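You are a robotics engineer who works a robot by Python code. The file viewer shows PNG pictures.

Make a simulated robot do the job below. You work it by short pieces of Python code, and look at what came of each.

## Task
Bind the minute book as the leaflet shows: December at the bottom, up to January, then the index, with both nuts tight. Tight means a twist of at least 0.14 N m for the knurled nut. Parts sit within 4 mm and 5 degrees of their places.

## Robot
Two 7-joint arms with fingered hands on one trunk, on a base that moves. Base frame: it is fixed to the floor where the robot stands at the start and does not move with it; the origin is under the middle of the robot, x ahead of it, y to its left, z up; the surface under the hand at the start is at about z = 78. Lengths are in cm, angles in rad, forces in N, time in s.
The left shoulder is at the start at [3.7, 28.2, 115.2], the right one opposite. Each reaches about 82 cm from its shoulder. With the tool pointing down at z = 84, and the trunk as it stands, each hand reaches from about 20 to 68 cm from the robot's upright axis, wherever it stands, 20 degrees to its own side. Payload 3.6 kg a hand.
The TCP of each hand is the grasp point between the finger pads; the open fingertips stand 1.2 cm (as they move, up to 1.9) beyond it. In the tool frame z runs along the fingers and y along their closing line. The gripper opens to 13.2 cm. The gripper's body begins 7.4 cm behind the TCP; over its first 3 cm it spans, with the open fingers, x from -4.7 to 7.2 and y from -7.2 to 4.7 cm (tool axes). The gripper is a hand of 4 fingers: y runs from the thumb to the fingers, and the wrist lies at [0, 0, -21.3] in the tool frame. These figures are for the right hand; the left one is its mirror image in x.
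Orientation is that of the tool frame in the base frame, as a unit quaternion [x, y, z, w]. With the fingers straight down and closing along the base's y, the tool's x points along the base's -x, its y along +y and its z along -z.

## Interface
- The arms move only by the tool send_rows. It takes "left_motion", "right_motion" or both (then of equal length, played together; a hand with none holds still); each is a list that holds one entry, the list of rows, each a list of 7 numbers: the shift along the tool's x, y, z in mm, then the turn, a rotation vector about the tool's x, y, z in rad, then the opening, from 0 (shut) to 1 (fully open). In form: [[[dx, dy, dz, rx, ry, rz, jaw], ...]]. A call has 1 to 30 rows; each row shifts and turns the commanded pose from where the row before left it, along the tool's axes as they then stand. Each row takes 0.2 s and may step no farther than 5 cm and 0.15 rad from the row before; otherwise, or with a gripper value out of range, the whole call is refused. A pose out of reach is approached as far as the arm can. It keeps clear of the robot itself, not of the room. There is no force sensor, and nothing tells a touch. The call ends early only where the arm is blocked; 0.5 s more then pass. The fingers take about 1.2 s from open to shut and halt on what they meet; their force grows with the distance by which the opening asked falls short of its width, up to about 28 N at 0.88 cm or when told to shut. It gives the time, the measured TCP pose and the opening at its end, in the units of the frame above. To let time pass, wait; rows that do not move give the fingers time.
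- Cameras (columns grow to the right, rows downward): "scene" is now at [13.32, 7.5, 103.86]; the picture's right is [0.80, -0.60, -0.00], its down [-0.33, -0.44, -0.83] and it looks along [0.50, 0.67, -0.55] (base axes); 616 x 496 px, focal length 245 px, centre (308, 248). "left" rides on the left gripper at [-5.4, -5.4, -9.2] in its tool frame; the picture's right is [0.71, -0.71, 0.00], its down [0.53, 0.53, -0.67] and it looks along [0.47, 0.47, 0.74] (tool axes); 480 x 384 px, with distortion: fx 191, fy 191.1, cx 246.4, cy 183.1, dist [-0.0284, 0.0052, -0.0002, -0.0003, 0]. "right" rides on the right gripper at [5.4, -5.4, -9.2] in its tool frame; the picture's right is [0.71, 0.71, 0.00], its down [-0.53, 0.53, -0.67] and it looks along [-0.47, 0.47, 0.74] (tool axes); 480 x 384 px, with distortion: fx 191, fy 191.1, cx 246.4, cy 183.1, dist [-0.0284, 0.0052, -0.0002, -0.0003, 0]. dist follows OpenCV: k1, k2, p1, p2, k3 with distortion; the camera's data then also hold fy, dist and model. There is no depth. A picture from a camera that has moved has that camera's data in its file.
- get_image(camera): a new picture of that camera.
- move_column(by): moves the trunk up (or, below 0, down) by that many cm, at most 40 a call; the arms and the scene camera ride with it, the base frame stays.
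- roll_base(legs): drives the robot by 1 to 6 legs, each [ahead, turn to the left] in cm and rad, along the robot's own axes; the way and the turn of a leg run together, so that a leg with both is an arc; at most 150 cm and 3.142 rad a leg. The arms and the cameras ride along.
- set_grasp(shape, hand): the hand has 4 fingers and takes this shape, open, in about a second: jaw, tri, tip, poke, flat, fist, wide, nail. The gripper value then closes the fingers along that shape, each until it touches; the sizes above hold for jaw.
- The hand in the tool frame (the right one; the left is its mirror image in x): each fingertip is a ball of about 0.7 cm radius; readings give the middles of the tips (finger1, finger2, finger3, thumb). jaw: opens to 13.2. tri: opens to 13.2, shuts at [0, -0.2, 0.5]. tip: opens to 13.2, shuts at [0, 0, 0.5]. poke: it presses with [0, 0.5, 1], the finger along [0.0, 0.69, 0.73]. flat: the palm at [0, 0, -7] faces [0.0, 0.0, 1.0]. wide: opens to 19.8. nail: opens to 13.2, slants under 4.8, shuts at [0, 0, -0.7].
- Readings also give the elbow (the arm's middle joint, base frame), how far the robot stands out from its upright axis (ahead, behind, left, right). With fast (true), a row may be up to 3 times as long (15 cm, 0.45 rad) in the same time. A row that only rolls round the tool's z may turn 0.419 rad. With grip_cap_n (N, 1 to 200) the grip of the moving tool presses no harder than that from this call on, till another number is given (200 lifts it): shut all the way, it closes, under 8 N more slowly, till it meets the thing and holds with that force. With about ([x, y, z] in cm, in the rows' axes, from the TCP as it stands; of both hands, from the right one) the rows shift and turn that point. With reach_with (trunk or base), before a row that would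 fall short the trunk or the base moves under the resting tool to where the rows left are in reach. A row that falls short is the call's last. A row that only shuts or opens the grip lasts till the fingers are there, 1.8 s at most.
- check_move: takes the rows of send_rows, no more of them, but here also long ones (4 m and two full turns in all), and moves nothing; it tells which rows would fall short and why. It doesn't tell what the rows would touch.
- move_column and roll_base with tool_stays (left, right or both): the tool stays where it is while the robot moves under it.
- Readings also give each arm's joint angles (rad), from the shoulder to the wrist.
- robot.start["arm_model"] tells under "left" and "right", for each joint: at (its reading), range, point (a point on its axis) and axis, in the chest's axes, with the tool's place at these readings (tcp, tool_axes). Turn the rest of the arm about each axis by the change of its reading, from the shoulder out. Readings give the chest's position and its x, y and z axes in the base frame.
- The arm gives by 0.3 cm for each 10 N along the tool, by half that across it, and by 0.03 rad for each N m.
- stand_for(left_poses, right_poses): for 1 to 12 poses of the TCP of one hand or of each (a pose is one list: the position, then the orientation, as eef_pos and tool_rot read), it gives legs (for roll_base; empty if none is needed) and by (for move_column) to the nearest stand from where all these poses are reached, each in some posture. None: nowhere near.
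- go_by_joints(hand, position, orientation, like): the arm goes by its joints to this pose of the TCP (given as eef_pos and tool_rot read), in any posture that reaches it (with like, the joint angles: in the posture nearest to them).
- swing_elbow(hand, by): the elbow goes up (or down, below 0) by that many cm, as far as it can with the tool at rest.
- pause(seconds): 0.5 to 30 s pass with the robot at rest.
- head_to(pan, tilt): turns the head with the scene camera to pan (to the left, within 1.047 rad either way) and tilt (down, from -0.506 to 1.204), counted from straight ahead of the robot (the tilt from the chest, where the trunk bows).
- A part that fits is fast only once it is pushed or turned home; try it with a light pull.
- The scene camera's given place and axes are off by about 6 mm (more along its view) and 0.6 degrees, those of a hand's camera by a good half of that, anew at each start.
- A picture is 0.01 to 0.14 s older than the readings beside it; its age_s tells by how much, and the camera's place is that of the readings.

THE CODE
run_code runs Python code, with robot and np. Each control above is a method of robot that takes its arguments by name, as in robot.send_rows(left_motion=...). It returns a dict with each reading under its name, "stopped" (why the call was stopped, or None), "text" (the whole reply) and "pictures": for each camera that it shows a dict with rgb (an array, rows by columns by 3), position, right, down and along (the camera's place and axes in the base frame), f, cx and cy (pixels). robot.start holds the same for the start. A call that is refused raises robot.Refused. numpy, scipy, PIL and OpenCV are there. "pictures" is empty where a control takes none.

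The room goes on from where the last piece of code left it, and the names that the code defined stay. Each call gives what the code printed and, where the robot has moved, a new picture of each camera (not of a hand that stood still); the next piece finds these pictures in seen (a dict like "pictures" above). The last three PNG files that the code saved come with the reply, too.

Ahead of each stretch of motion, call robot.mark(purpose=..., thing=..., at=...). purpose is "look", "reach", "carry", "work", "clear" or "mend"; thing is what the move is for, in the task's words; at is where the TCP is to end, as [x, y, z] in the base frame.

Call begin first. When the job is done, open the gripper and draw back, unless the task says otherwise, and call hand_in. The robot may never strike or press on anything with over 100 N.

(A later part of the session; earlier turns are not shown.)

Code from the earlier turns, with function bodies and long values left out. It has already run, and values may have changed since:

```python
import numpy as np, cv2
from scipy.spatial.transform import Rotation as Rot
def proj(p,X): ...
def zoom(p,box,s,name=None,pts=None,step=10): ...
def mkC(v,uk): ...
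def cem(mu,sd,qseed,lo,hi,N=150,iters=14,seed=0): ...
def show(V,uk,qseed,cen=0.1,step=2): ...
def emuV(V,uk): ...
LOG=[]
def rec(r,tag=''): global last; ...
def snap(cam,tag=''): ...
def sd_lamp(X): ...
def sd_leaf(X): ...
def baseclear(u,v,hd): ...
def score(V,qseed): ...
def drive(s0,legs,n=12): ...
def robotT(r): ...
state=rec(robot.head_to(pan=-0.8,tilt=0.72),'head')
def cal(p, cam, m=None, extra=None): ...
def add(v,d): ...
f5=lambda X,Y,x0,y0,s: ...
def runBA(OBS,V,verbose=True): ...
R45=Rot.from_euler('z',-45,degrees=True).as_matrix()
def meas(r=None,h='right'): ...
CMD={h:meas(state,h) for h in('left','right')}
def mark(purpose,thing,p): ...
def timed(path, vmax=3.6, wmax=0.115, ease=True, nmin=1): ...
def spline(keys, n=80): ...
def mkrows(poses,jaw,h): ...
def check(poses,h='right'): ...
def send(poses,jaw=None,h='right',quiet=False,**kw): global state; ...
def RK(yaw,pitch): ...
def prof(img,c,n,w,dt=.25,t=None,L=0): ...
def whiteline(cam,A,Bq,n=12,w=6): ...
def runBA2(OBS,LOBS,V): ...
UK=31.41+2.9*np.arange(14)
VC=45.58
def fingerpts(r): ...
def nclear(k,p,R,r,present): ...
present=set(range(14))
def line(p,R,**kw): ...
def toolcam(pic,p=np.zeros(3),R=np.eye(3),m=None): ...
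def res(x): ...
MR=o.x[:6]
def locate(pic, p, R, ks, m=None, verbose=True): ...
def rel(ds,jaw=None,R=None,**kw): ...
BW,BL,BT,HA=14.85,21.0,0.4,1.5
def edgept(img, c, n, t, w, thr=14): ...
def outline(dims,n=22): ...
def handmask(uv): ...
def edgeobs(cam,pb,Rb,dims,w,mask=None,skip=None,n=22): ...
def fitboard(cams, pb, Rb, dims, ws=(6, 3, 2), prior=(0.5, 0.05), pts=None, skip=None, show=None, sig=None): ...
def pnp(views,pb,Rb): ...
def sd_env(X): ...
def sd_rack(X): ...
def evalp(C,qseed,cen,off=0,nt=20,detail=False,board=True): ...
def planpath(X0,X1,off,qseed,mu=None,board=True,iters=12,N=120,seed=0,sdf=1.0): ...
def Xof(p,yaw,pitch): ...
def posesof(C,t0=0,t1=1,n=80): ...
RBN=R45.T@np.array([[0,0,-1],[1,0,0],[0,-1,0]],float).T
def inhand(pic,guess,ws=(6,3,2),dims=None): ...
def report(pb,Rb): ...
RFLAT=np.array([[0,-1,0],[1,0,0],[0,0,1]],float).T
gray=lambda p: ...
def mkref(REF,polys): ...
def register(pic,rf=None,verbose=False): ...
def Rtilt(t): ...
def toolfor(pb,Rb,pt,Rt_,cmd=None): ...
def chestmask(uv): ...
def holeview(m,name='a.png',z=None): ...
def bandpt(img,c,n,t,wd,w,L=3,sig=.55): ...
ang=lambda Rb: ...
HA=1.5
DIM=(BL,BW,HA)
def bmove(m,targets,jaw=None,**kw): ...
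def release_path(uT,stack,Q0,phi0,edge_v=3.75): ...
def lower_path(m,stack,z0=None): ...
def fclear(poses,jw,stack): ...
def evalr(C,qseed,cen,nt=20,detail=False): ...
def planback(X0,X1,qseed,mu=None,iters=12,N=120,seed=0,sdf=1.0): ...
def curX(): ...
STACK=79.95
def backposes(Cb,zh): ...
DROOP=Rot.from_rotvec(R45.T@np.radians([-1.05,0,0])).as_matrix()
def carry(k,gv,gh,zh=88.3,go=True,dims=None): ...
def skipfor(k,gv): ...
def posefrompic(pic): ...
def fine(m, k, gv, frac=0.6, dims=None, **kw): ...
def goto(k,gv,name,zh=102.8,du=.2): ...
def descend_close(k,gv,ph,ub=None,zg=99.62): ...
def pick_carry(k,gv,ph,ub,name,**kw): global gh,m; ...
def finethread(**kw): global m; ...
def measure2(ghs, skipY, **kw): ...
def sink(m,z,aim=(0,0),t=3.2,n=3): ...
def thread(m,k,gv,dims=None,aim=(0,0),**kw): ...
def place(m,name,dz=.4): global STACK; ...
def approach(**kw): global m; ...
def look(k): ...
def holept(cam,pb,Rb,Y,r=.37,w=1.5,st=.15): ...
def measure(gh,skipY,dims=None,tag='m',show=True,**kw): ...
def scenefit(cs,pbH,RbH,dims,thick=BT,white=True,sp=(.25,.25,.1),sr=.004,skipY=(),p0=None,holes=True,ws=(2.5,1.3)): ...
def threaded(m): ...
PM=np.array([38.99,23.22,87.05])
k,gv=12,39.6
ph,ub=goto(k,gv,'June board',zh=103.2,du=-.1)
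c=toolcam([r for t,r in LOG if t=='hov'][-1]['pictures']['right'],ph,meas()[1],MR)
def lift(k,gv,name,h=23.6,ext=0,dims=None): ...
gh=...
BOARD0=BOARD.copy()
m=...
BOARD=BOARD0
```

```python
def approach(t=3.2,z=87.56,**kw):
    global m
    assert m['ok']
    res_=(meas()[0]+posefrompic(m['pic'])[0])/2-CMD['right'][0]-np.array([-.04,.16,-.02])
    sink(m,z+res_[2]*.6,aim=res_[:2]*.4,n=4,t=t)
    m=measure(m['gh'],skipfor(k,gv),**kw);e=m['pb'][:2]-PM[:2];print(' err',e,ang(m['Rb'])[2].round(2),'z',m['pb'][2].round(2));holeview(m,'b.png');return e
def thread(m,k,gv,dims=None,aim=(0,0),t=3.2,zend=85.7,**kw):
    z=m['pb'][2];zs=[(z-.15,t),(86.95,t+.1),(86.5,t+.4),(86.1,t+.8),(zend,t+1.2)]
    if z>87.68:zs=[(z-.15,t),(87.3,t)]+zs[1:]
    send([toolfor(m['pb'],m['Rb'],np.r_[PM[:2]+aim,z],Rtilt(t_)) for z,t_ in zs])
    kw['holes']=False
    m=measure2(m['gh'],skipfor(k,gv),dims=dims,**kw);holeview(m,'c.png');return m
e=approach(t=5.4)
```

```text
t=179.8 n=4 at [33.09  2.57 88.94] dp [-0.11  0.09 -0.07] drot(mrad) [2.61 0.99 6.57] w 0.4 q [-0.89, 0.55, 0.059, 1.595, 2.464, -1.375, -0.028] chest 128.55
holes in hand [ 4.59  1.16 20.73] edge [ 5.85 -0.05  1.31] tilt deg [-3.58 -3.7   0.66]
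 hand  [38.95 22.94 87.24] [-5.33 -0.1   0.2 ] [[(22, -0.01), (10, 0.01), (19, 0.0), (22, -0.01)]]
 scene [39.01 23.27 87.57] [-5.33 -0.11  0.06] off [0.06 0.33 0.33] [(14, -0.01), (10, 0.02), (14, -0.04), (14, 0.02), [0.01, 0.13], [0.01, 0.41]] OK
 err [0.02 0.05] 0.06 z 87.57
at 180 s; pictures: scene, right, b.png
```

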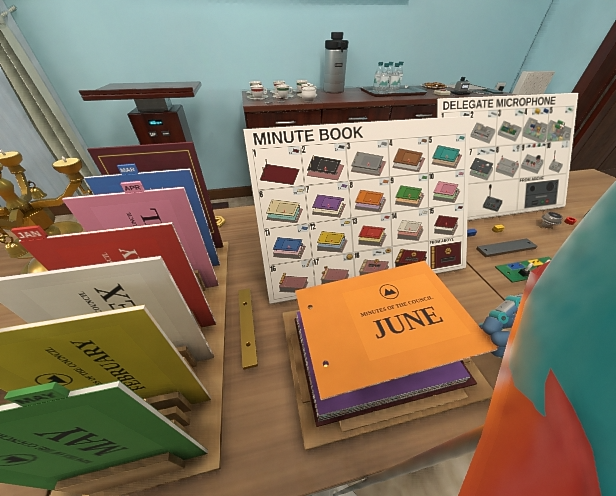

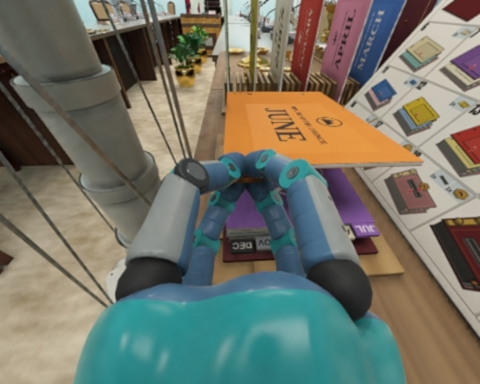

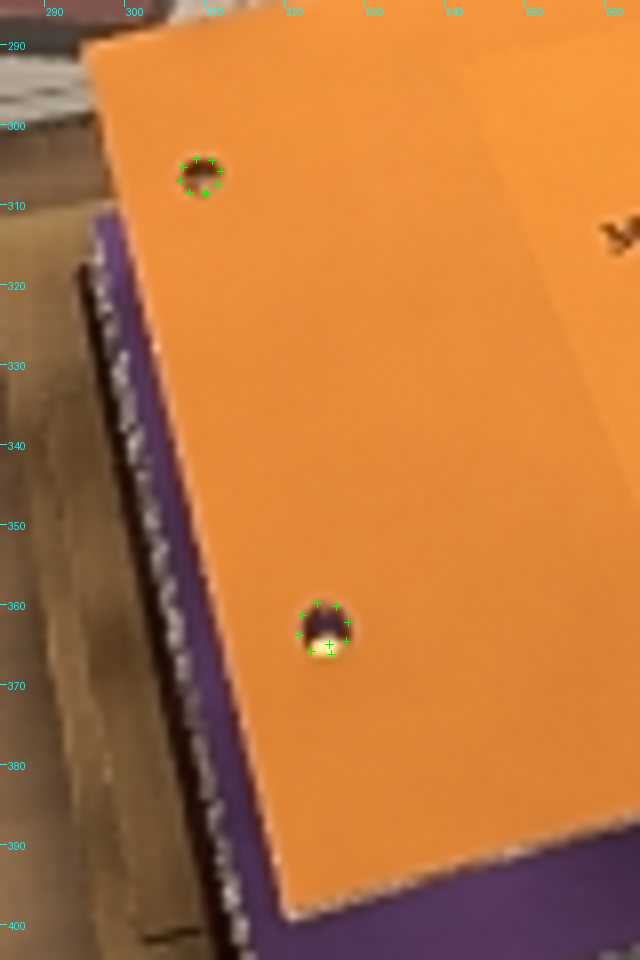

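```python
m=thread(m,k,gv,t=5.3,aim=(0,.03))
```

```text
t=181.3 n=5 at [33.04  2.57 87.56] dp [-0.12  0.06 -0.02] drot(mrad) [ 4.82 -2.9   2.27] w 0.4 q [-0.867, 0.536, 0.047, 1.552, 2.443, -1.372, -0.047] chest 128.55
holes in hand [ 4.55  1.17 20.74] edge [ 5.86 -0.05  1.32] tilt deg [-3.61 -3.86  0.71]
 hand  [38.97 22.88 85.49] [-6.41 -0.15  0.03] [[(22, -0.01), (10, -0.0), (19, 0.01), (22, -0.01)]]
 scene [39.01 23.25 85.68] [-6.52 -0.14 -0.08] off [0.05 0.36 0.19] [(14, -0.0), (10, 0.0), (14, 0.06), (13, 0.06)] OK
at 181 s; pictures: scene, right, c.png
```

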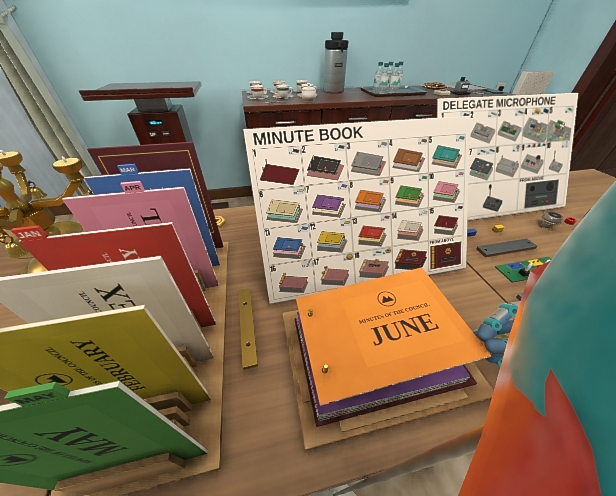

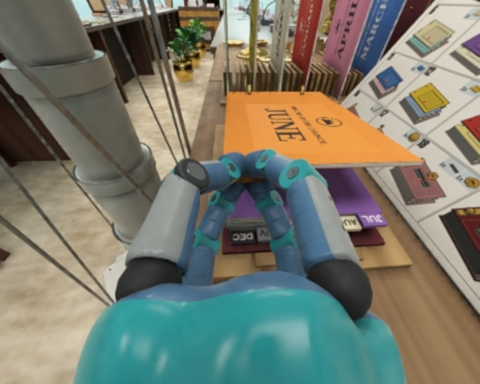

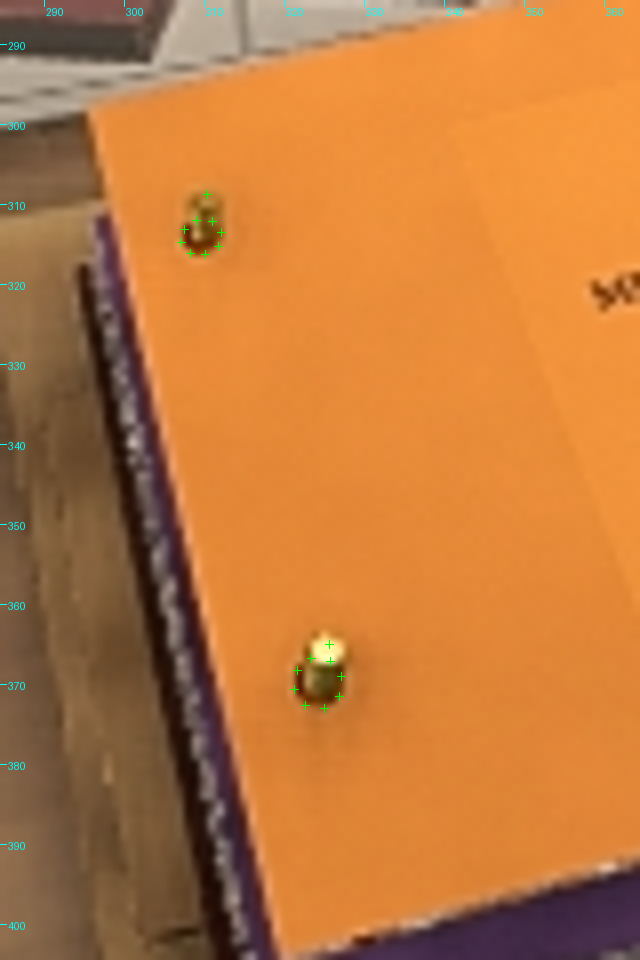

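```python
def place(m,name,dz=.4,deeper=0,lower=True):
    global STACK
    lp=lower_path(m,STACK) if lower else [];p,R=lp[-1] if lower else CMD['right']
    Rn=R@R45.T;Q0=p+.5*Rn[:,2]+.6*Rn[:,1];phi0=np.degrees(np.arcsin(-Rn[2,2]))
    rp,jw=release_path(Q0[0],STACK-.1,Q0,phi0,edge_v=Q0[1]-.85+deeper)
    dv=Rot.from_matrix(R@RK(-90,90-phi0).T).as_rotvec()
    rp=[(a,Rot.from_rotvec(dv*f).as_matrix()@b) for (a,b),f in zip(rp,(1,1,.9,.7,.5,.3,.15,0,0,0))]
    fc=fclear(lp+rp,[0]*len(lp)+jw,STACK);ck=check(lp+rp);print(Q0,phi0.round(1),fc.min().round(2),ck)
    assert fc.min()>0 and ck.startswith('every')
    send(lp+rp[:5],[0]*len(lp)+jw[:5],quiet=True)
    mark('clear',name,rp[-1][0]);send(rp[5:],jw[5:])
    STACK+=dz
    sn=snap('scene','rel');zoom(sn,(270,260,520,460),4,'b.png');return sn
place(m,'June board',deeper=.8);present.discard(12)
k,gv=0,45.9
ph,ub=goto(k,gv,'May board',zh=102.4)
```

```text
[33.21  2.95 85.35] 3.5 0.21 every row is in reach
t=184.6 n=5 at [33.23  0.   84.59] dp [ 0.02  0.16 -0.08] drot(mrad) [ 4.78 -4.66  1.69] w 2.37 q [-1.018, 0.749, 0.026, 1.85, 2.129, -0.895, 0.23] chest 128.71
back: marg,err,clr,L,q2,Lc [ 0.12  0.    3.02  3.56  0.95 53.18]
24 every row is in reach [1.28 1.24 2.37 3.8  5.46 7.3 ] {}
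t=189.8 n=24 at [ 31.5   45.97 102.42] dp [-0.11  0.07  0.02] drot(mrad) [ 5.08 -3.2   1.88] w 2.02 q [1.283, 0.218, -1.223, 1.819, 1.285, -1.698, 1.574] chest 128.71
hand [ 31.4   46.05 102.43] cmd [ 31.61  45.9  102.4 ] board 31.41 leans {0: (-0.1, 16), 2: (-0.1, 33)}
at 190 s; pictures: scene, right, b.png, a.png
```

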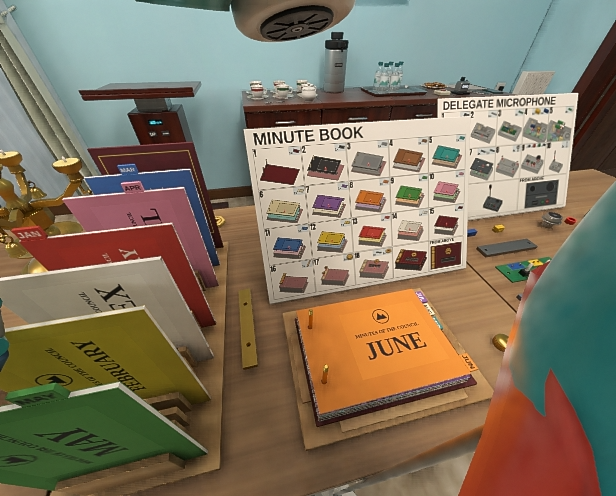

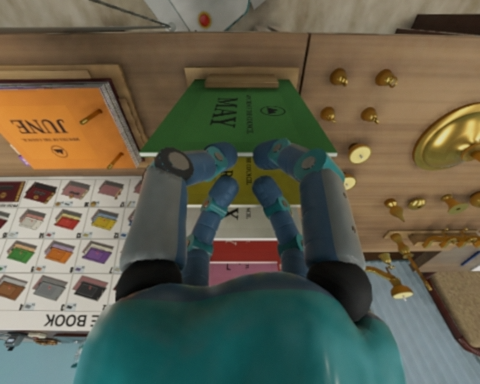

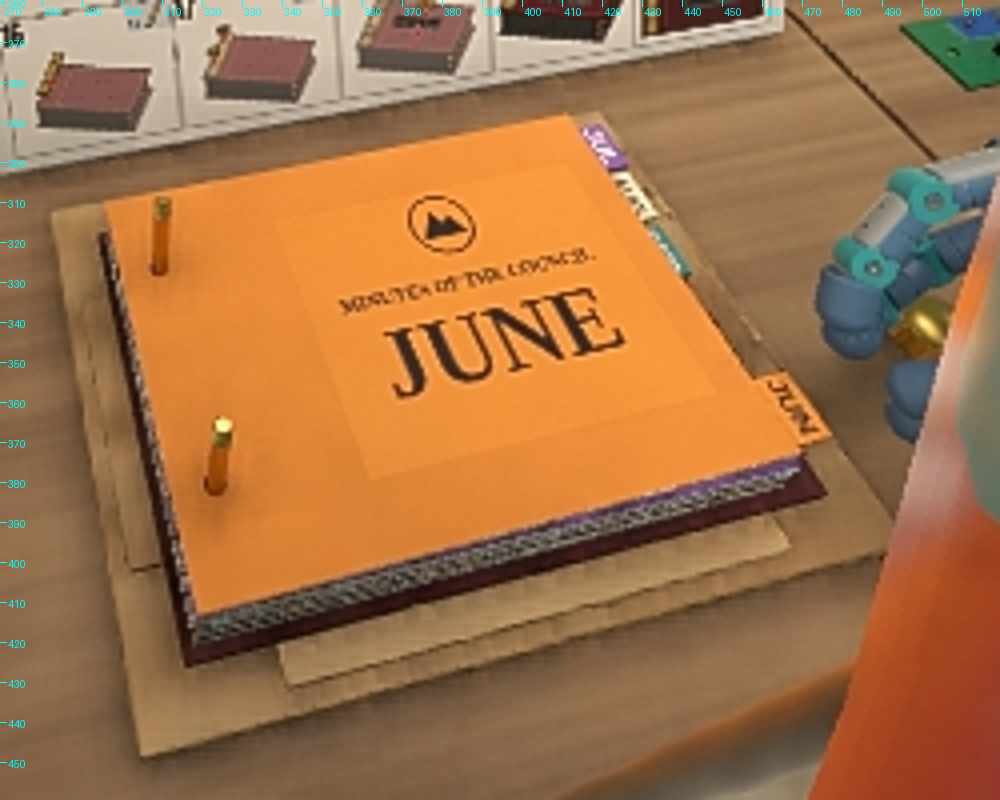

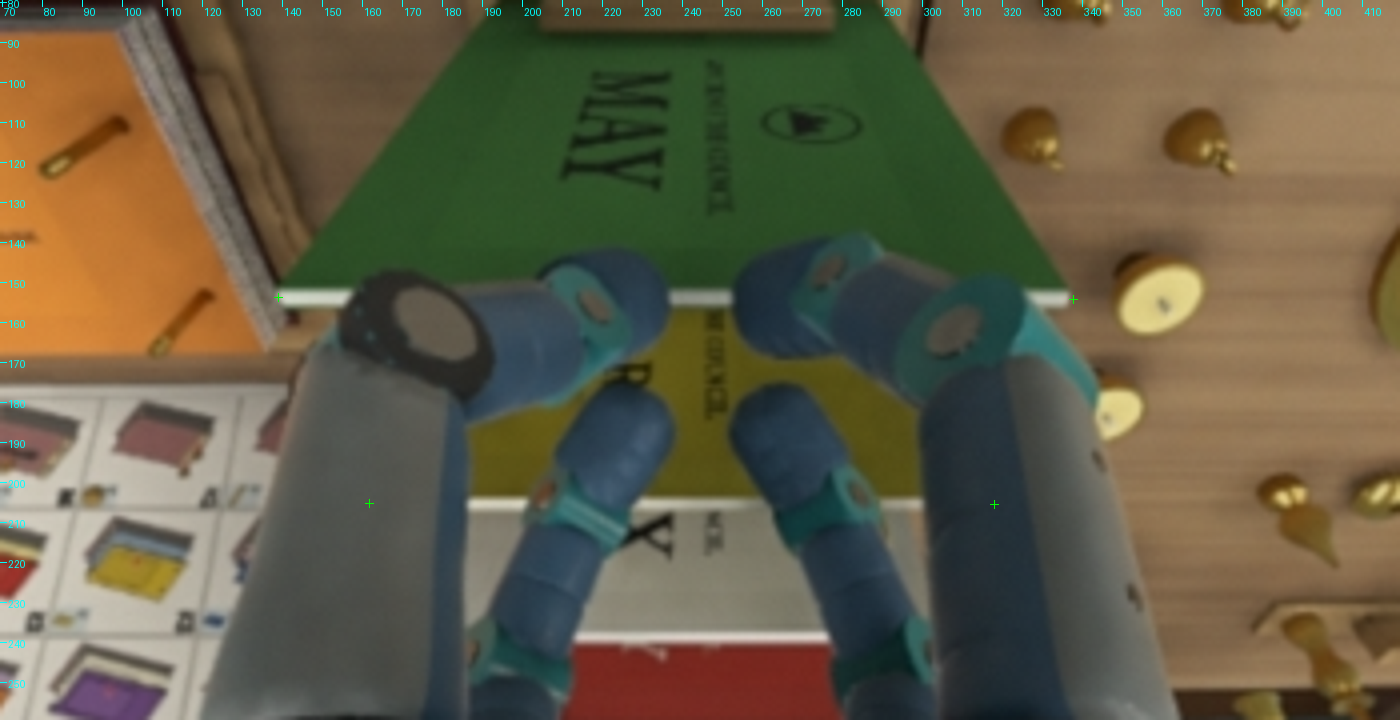

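```python
def pick_carry(k,gv,ph,ub,name,**kw):
    global gh,m
    descend_close(k,gv,ph,ub,**kw)
    assert 0.3<state['right_width']<0.85
    gh=lift(k,gv,name,h=24)
    e=R45@(gh[0]+gh[1]@[BL-HA,0,0]);assert -1.6<e[2]<-.1
    assert carry(k,gv,gh)
    m=measure2((DROOP@gh[0],DROOP@gh[1]),skipfor(k,gv));holeview(m,'b.png')
pick_carry(k,gv,ph,ub,'May board')
e=approach()
```

```text
t=192.5 n=6 at [31.34 45.92 99.64] dp [-0.18  0.12  0.04] drot(mrad) [ 5.71 -5.95  1.88] w 0.61 q [1.239, 0.211, -1.276, 1.803, 1.227, -1.658, 1.566] chest 128.71
[[0.83, 0.02, 0.45], [-0.04, 0.78, 0.42], [-0.81, 0.01, 0.44], [0.05, -0.7, 0.41]]
t=194.8 n=9 at [ 31.25  45.71 123.7 ] dp [-0.28 -0.09  0.1 ] drot(mrad) [ 3.39 -2.13  3.83] w 0.55 q [1.824, 0.38, -1.066, 1.759, 1.868, -1.724, 1.597] chest 128.76
holes in hand [-0.51 -0.8  18.98] edge [-0.29 -0.14 -0.51] tilt deg [ 1.93 -0.65  0.9 ]
[[(17, -0.21), (5, 0.0), (22, 0.06), (19, 0.06)]] [[0.83, 0.02, 0.45], [-0.04, 0.78, 0.42], [-0.81, 0.01, 0.44], [0.05, -0.7, 0.41]]
marg,err,clr,L,q2,Lc [ 0.29  0.    2.89  5.04  1.04 90.11]
26 every row is in reach min clear 2.9
t=201.2 n=26 at [39.27  3.65 89.15] dp [-0.05 -0.09 -0.09] drot(mrad) [3.02 4.68 1.18] w 0.54 q [-0.749, 0.627, 0.07, 1.569, 2.447, -1.335, 0.103] chest 128.79
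holes in hand [-0.31 -0.48 19.07] edge [-0.3  -0.18 -0.43] tilt deg [ 0.88 -0.01  0.76]
 hand  [39.14 22.71 88.4 ] [-2.82  0.09 -0.55] [[(22, -0.05), (5, -0.06), (22, 0.05), (22, 0.05)]]
 scene [39.12 23.08 88.57] [-2.79  0.22 -0.41] off [-0.02  0.37  0.17] [(14, -0.01), (5, -0.03), (14, 0.1), (13, -0.03), [-0.13, -0.45], [0.01, 0.02]] OK
t=202.5 n=4 at [39.33  4.   88.26] dp [ 0.02  0.17 -0.06] drot(mrad) [ 2.13 -2.79  1.03] w 0.54 q [-0.728, 0.62, 0.058, 1.541, 2.429, -1.339, 0.087] chest 128.79
holes in hand [-0.32 -0.48 19.07] edge [-0.33 -0.19 -0.42] tilt deg [0.85 0.   0.65]
 hand  [39.06 23.05 87.35] [-3.3  -0.67 -0.17] [[(22, -0.06), (5, -0.1), (22, 0.06), (22, 0.08)]]
 scene [38.98 23.35 87.47] [-3.34 -0.34  0.03] off [-0.07  0.29  0.12] [(14, 0.03), (6, -0.05), (14, 0.04), (14, 0.01), [-0.02, -0.47], [0.18, -0.02]] OK
 err [-0.01  0.13] 0.03 z 87.47
at 203 s; pictures: scene, right, a.png, b.png
```

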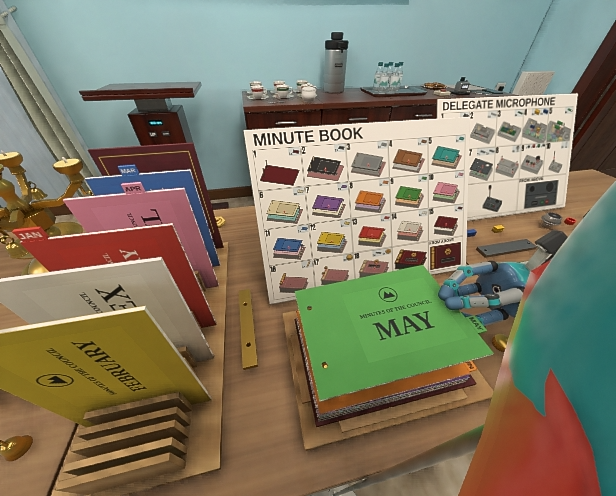

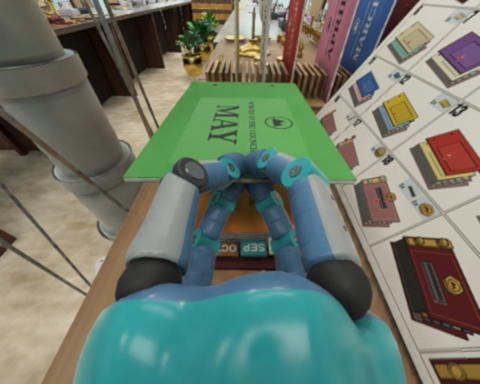

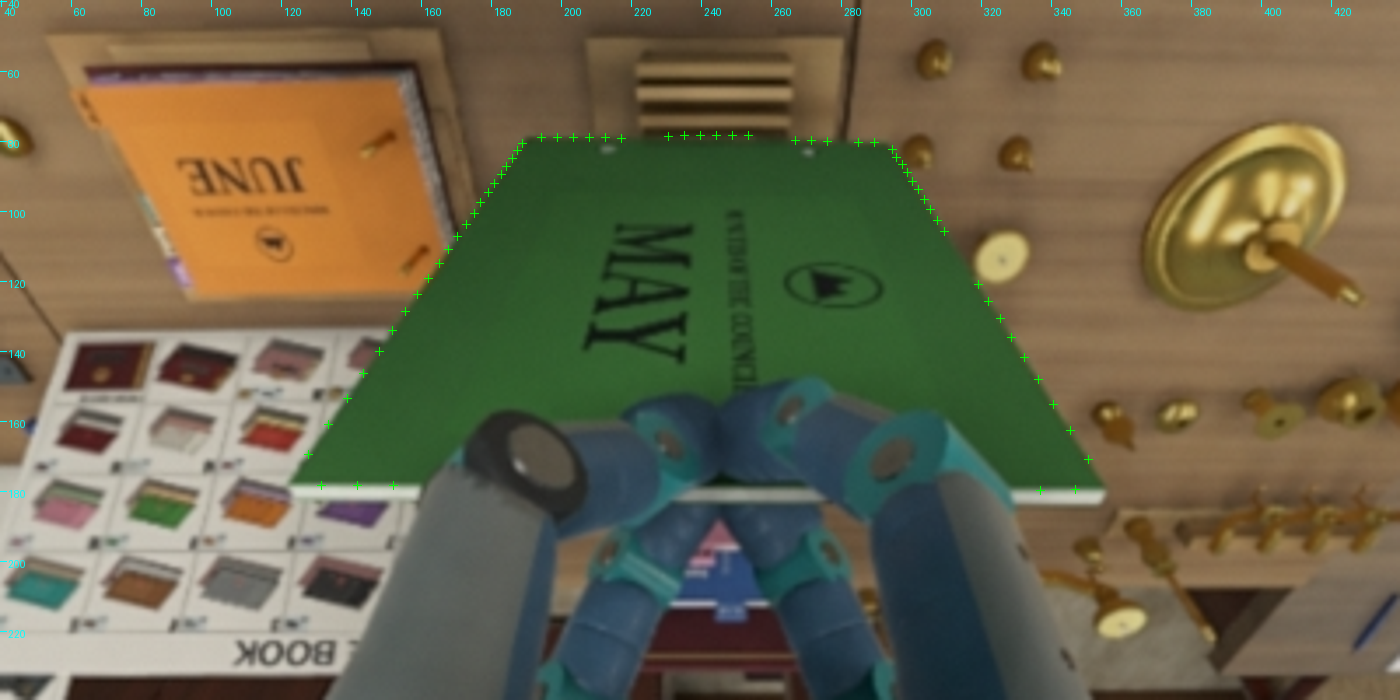

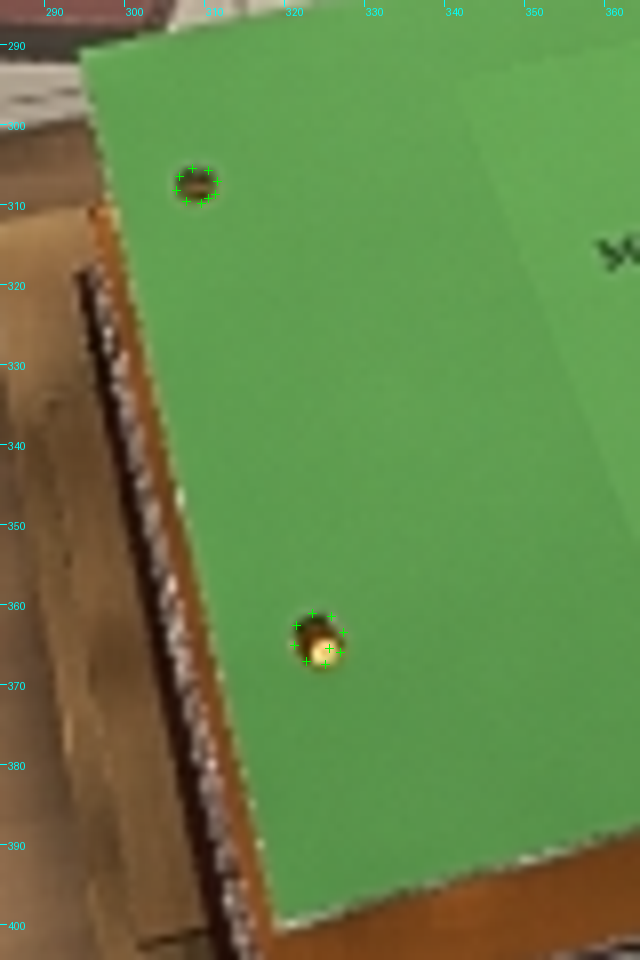

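```python
m=thread(m,k,gv)
def threaded(m,t=4.4): return m['pb'][2]<86.05 and abs(ang(m['Rb'])[0]+t)<1.0
if threaded(m):
    sn=place(m,'May board');present.discard(0)
    cs=register(sn);print('top',STACK,scenefit(cs,np.r_[PM[:2],STACK],RFLAT,DIM,sp=(.2,.2,.5),sr=.001,holes=False,skipY=[(-5.4,-1.8)],ws=(2,1.2))[::2])
    k,gv=9,45.58+1.6
    ph,ub=goto(k,gv,'April board',zh=102.6)
```

```text
t=204.0 n=5 at [39.23  3.99 86.98] dp [-0.07  0.27  0.06] drot(mrad) [ 3.17 -1.79  1.67] w 0.54 q [-0.707, 0.613, 0.045, 1.497, 2.412, -1.34, 0.073] chest 128.79
holes in hand [-0.33 -0.46 19.08] edge [-0.3  -0.18 -0.42] tilt deg [ 0.83 -0.08  0.79]
 hand  [38.95 23.04 85.72] [-4.33 -0.13 -0.09] [[(21, -0.11), (5, -0.11), (22, 0.09), (22, 0.03)]]
 scene [38.97 23.24 85.85] [-4.27  0.04 -0.03] off [0.01 0.21 0.13] [(14, 0.0), (6, -0.01), (14, 0.02), (13, 0.06)] OK
[39.35  4.18 85.62] 8.1 0.19 every row is in reach
t=207.4 n=5 at [39.32  0.33 85.05] dp [-0.03  0.05 -0.02] drot(mrad) [ 0.54 -4.93  0.33] w 2.33 q [-0.89, 0.826, 0.044, 1.803, 2.145, -0.904, 0.344] chest 128.79
top 82.75000000000004 (array([39.04, 23.42, 82.83]), [(11, -0.41), (11, -0.57), (14, 0.15), (14, 0.32)])
back: marg,err,clr,L,q2,Lc [ 0.25  0.    3.2   3.36  1.08 56.57]
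22 every row is in reach [1.19 1.59 3.01 4.61 6.29 8.  ] {}
t=212.3 n=22 at [ 57.57  47.6  102.63] dp [-0.14  0.42  0.03] drot(mrad) [0.44 4.45 4.27] w 1.9 q [1.258, 0.415, -1.03, 1.197, 1.257, -1.649, 0.74] chest 128.78
hand [ 57.42  47.54 102.64] cmd [ 57.71  47.18 102.6 ] board 57.51 leans {9: (0.02, 29), 11: (0.51, 20)}
at 212 s; pictures: scene, right, c.png, b.png, a.png
```

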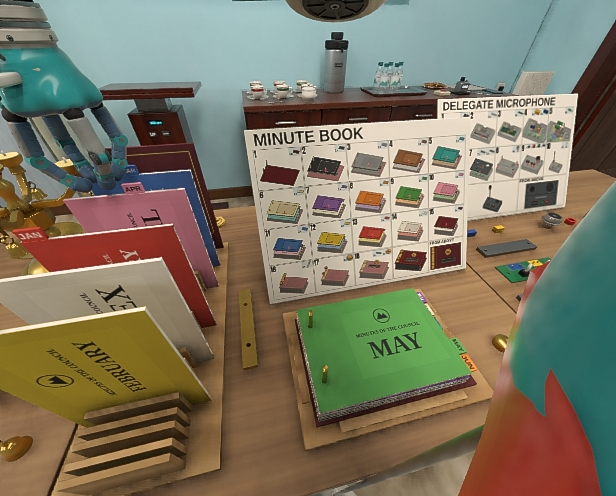

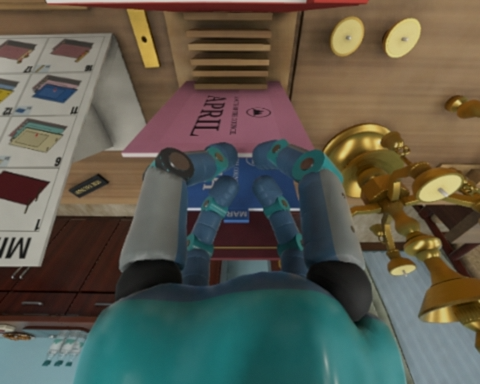

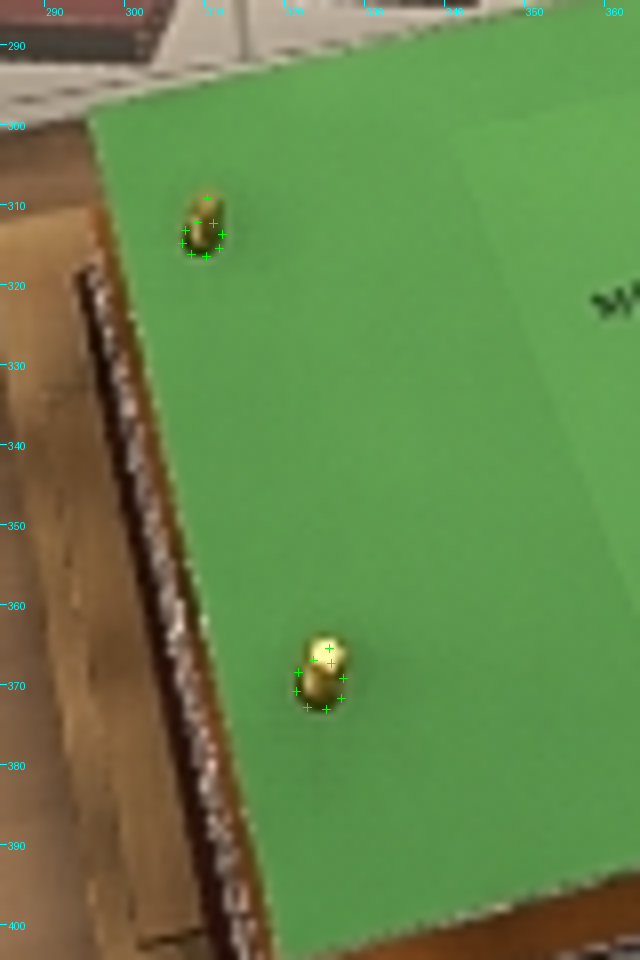

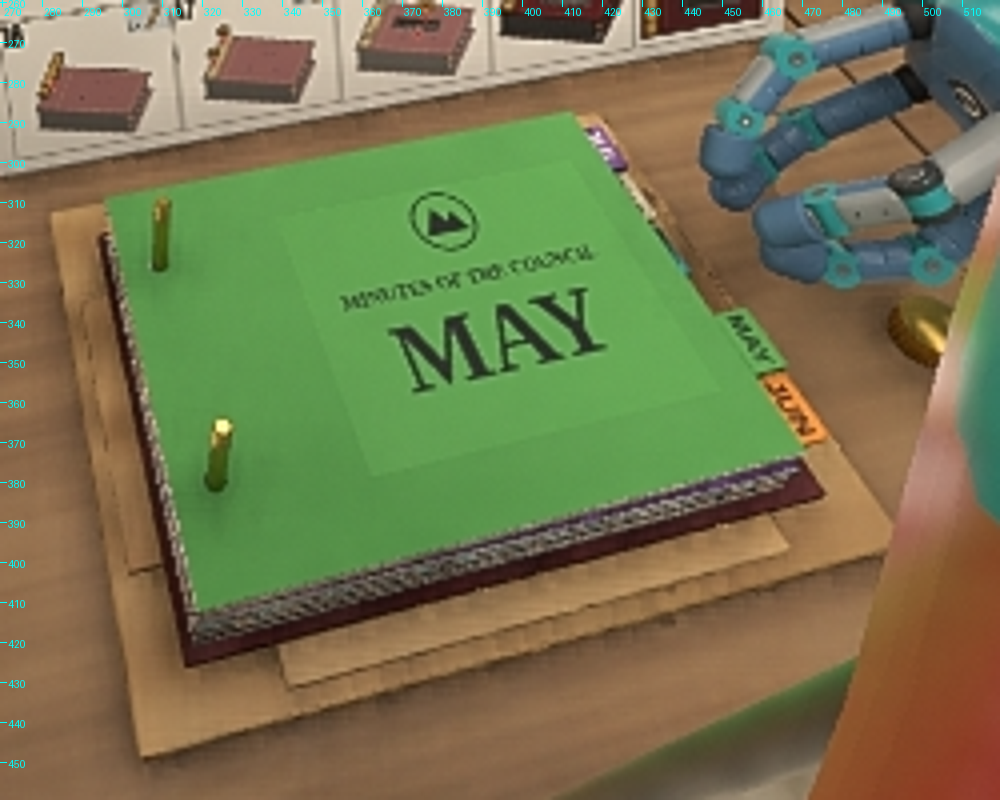

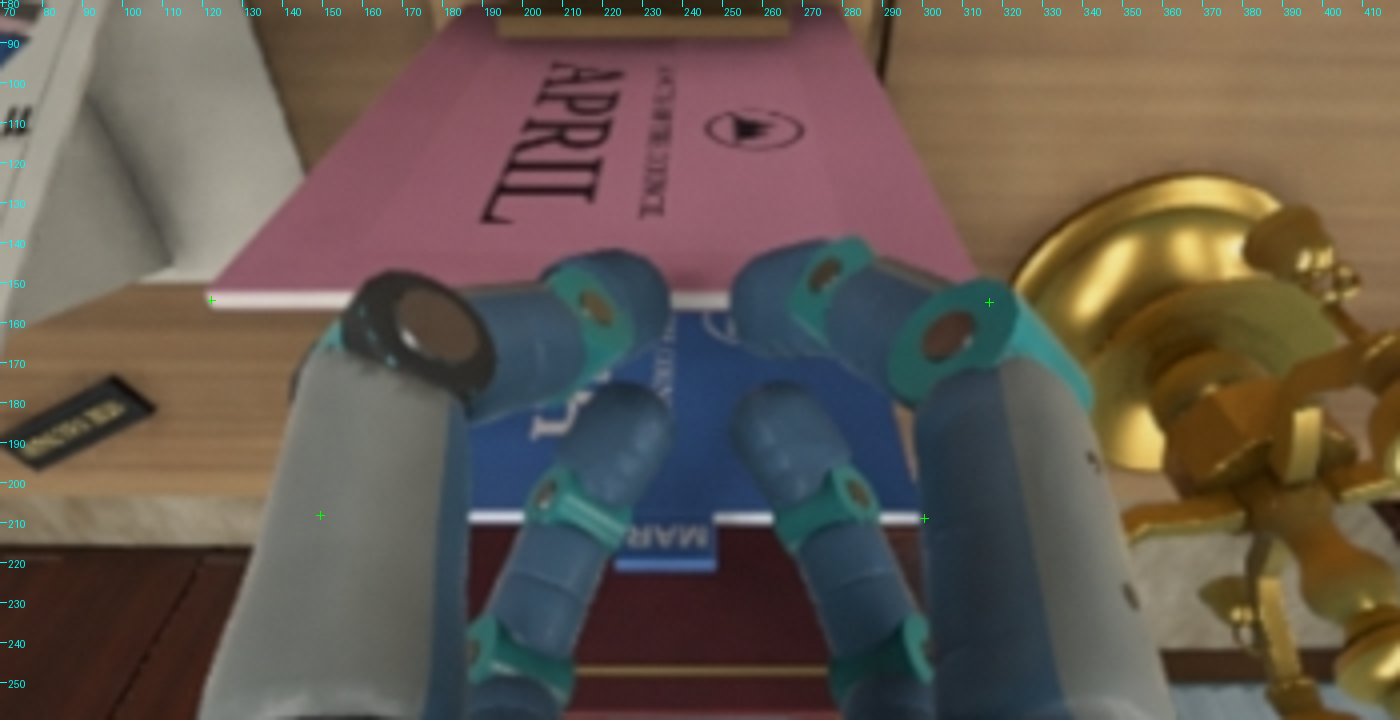

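```python
import inspect
print(k,gv,ph,ub,STACK,present)
pick_carry(k,gv,ph,ub,'April board'); e=approach(t=4.0)
```

```text
9 47.18 [ 57.42  47.54 102.64] 57.53 82.75000000000004 {2, 4, 6, 9, 11, 13}
t=215.3 n=6 at [57.51 47.27 99.67] dp [-0.27  0.3   0.07] drot(mrad) [ 0.19 -7.21  6.22] w 0.59 q [1.215, 0.401, -1.052, 1.185, 1.216, -1.602, 0.731] chest 128.78
[[0.79, -0.02, 0.5], [-0.08, 0.74, 0.52], [-0.75, 0.0, 0.48], [0.0, -0.64, 0.37]]
t=217.6 n=9 at [ 57.52  47.25 123.5 ] dp [-0.27  0.28 -0.1 ] drot(mrad) [-0.63  2.76  3.83] w 0.59 q [1.721, 0.553, -1.143, 1.127, 1.695, -1.808, 0.747] chest 128.6
holes in hand [-1.84 -0.83 18.85] edge [-1.73 -0.22 -0.64] tilt deg [ 1.79 -0.37  1.3 ]
[[(22, -0.04), (5, -0.03), (21, 0.09), (18, 0.03)]] [[0.79, -0.02, 0.5], [-0.08, 0.74, 0.52], [-0.75, 0.0, 0.48], [0.0, -0.64, 0.37]]
marg,err,clr,L,q2,Lc [ 0.2   0.    2.83  5.17  1.15 87.2 ]
27 every row is in reach min clear 2.8
t=224.1 n=27 at [40.71  4.06 89.18] dp [-0.04  0.2  -0.01] drot(mrad) [ 0.48 -1.18  6.18] w 0.58 q [-0.712, 0.675, 0.031, 1.55, 2.491, -1.312, 0.084] chest 128.76
holes in hand [-1.69 -0.47 18.91] edge [-1.75 -0.26 -0.59] tilt deg [0.62 0.16 1.67]
 hand  [39.02 22.96 88.38] [-3.09  0.27 -0.17] [[(22, -0.03), (6, -0.01), (12, -0.02), (18, 0.02)]]
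 scene [38.95 23.33 88.58] [-3.06  0.42 -0.19] off [-0.06  0.37  0.2 ] [(14, 0.03), (6, -0.04), (14, -0.03), (14, 0.09), [0.11, 0.01], [-0.02, 0.16]] OK
t=225.4 n=4 at [40.86  4.2  88.5 ] dp [ 0.03  0.4  -0.04] drot(mrad) [ 1.6  -1.37  6.45] w 0.57 q [-0.703, 0.675, 0.028, 1.539, 2.477, -1.304, 0.079] chest 128.76
holes in hand [-1.68 -0.46 18.9 ] edge [-1.75 -0.26 -0.6 ] tilt deg [0.58 0.2  1.75]
 hand  [39.11 23.06 87.39] [-4.01 -0.08 -0.01] [[(22, -0.05), (6, -0.07), (13, 0.05), (18, 0.03)]]
 scene [39.14 23.32 87.66] [-4.1   0.1  -0.17] off [0.04 0.25 0.28] [(14, -0.06), (7, -0.1), (14, 0.06), (14, -0.01), [0.12, -0.14], [-0.17, 0.16]] OK
 err [0.15 0.1 ] -0.17 z 87.66
at 225 s; pictures: scene, right, a.png, b.png
```

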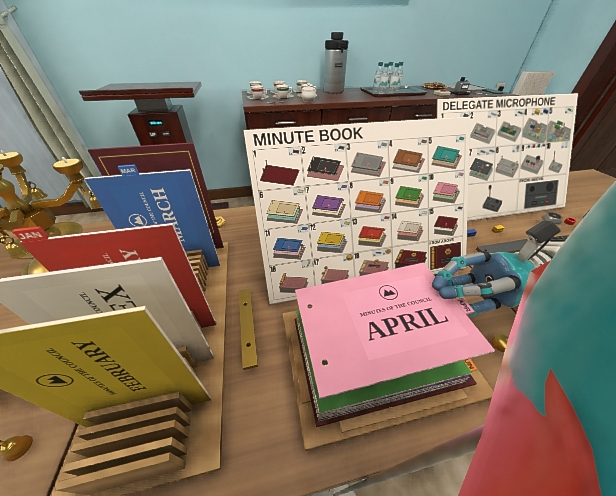

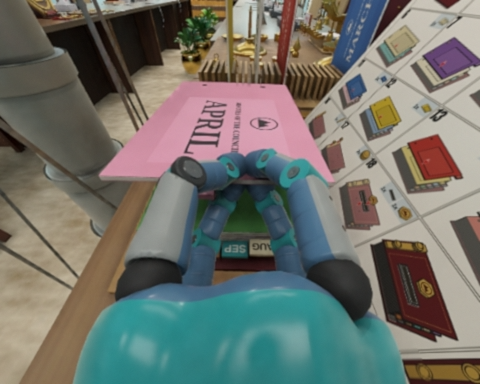

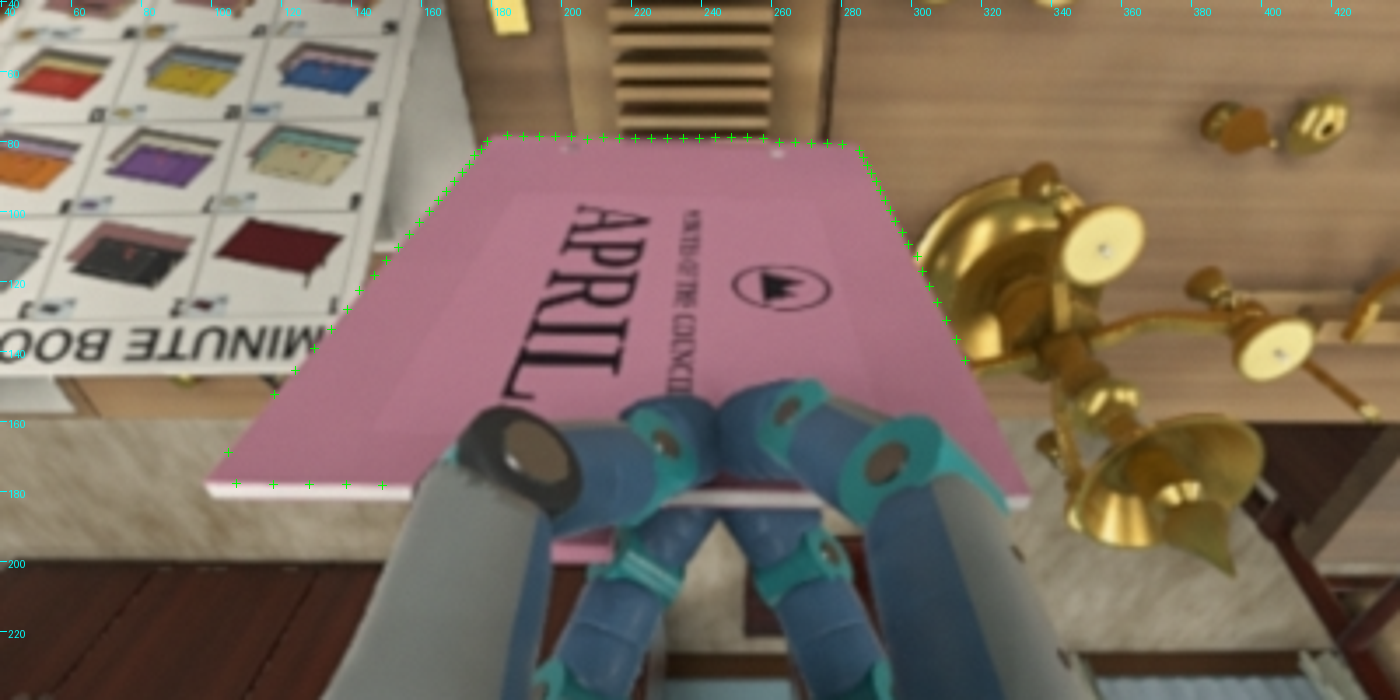

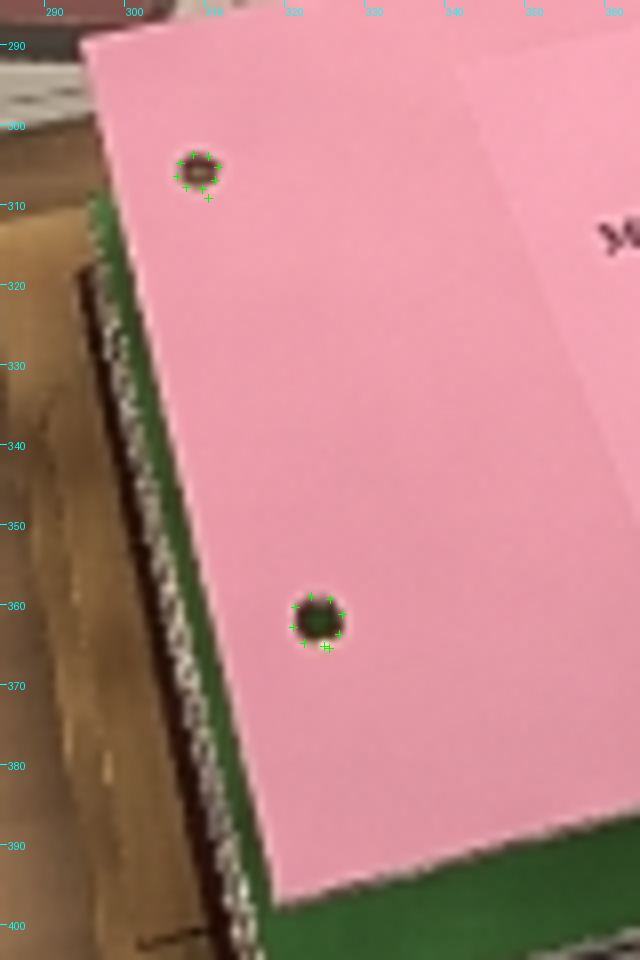

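```python
sink(m,87.5,t=4.0,n=1)
m=measure(m['gh'],skipfor(k,gv));e=m['pb'][:2]-PM[:2];print('err',e)
if np.abs(e).max()<.13:
    m=thread(m,k,gv,t=4.0);print(threaded(m,5.2))
```

```text
t=226.1 n=1 at [40.56  3.9  88.35] dp [-0.17  0.2   0.01] drot(mrad) [-0.18  0.27  3.45] w 0.57 q [-0.703, 0.672, 0.028, 1.531, 2.475, -1.309, 0.072] chest 128.76
holes in hand [-1.68 -0.45 18.9 ] edge [-1.76 -0.26 -0.6 ] tilt deg [0.58 0.23 1.74]
 hand  [38.81 22.77 87.24] [-4.01 -0.09 -0.04] [[(22, -0.06), (6, -0.06), (12, 0.06), (17, 0.02)]]
 scene [39.   23.22 87.48] [-4.05  0.   -0.08] off [0.18 0.45 0.24] [(14, -0.08), (6, -0.04), (14, 0.07), (14, 0.02), [-0.2, -0.17], [-0.32, 0.13]] OK
err [ 0.01 -0.  ]
t=227.6 n=5 at [40.9   3.95 87.08] dp [0.14 0.22 0.13] drot(mrad) [5.29 1.4  0.17] w 0.58 q [-0.675, 0.661, 0.012, 1.484, 2.457, -1.316, 0.058] chest 128.76
holes in hand [-1.69 -1.04 18.9 ] edge [-1.74 -0.21 -0.59] tilt deg [2.44 0.11 2.04]
 hand  [39.15 22.85 86.28] [-2.98  0.28 -0.01] [[(22, -0.02), (6, -0.05), (13, -0.01), (18, 0.0)]]
 scene [39.05 23.22 86.44] [-2.91  0.42  0.03] off [-0.11  0.36  0.17] [(14, 0.01), (7, -0.01), (14, 0.02), (13, 0.11)] OK
False
at 228 s; pictures: scene, right, c.png
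```

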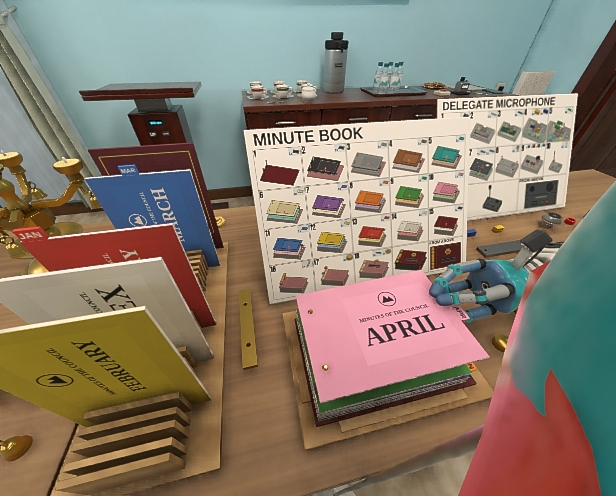

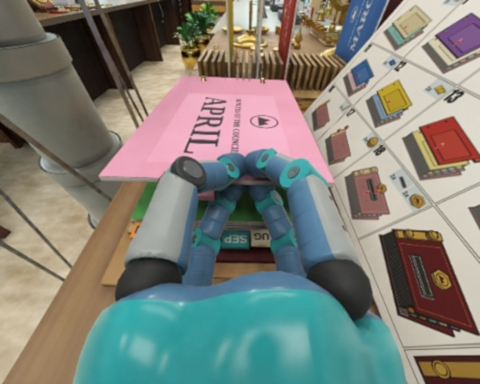

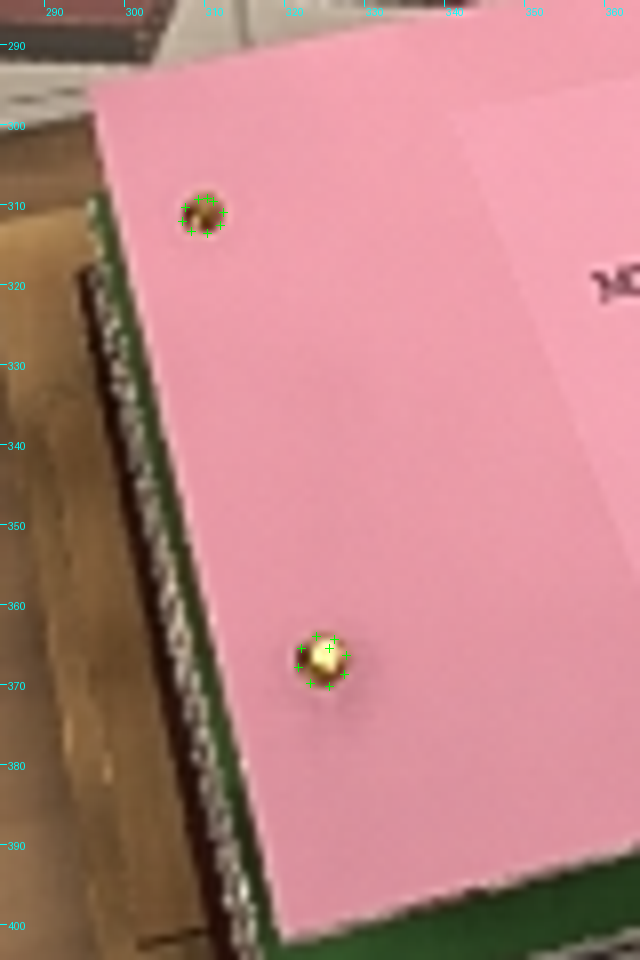

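```python
c=toolcam(m['pic']);gh_=m['gh']
pts=proj(c,[gh_[0]+gh_[1]@[.365*np.cos(a),Y+.365*np.sin(a),0] for Y in(-4,4) for a in (0,np.pi/2,np.pi,-np.pi/2)])
zoom(m['pic'],(190,62,280,92),14,'a.png',pts=pts,step=10)
zoom(m['cs'],(312,356,336,378),30,'b.png',pts=proj(m['cs'],[[34.99,23.22,87.05],[34.99,23.22,86.44]]),step=5)
zoom(m['cs'],(298,300,322,322),30,'c.png',pts=proj(m['cs'],[[42.99,23.22,87.05],[42.99,23.22,86.44]]),step=5)
```

```text
at 228 s; pictures: a.png, b.png, c.png
```

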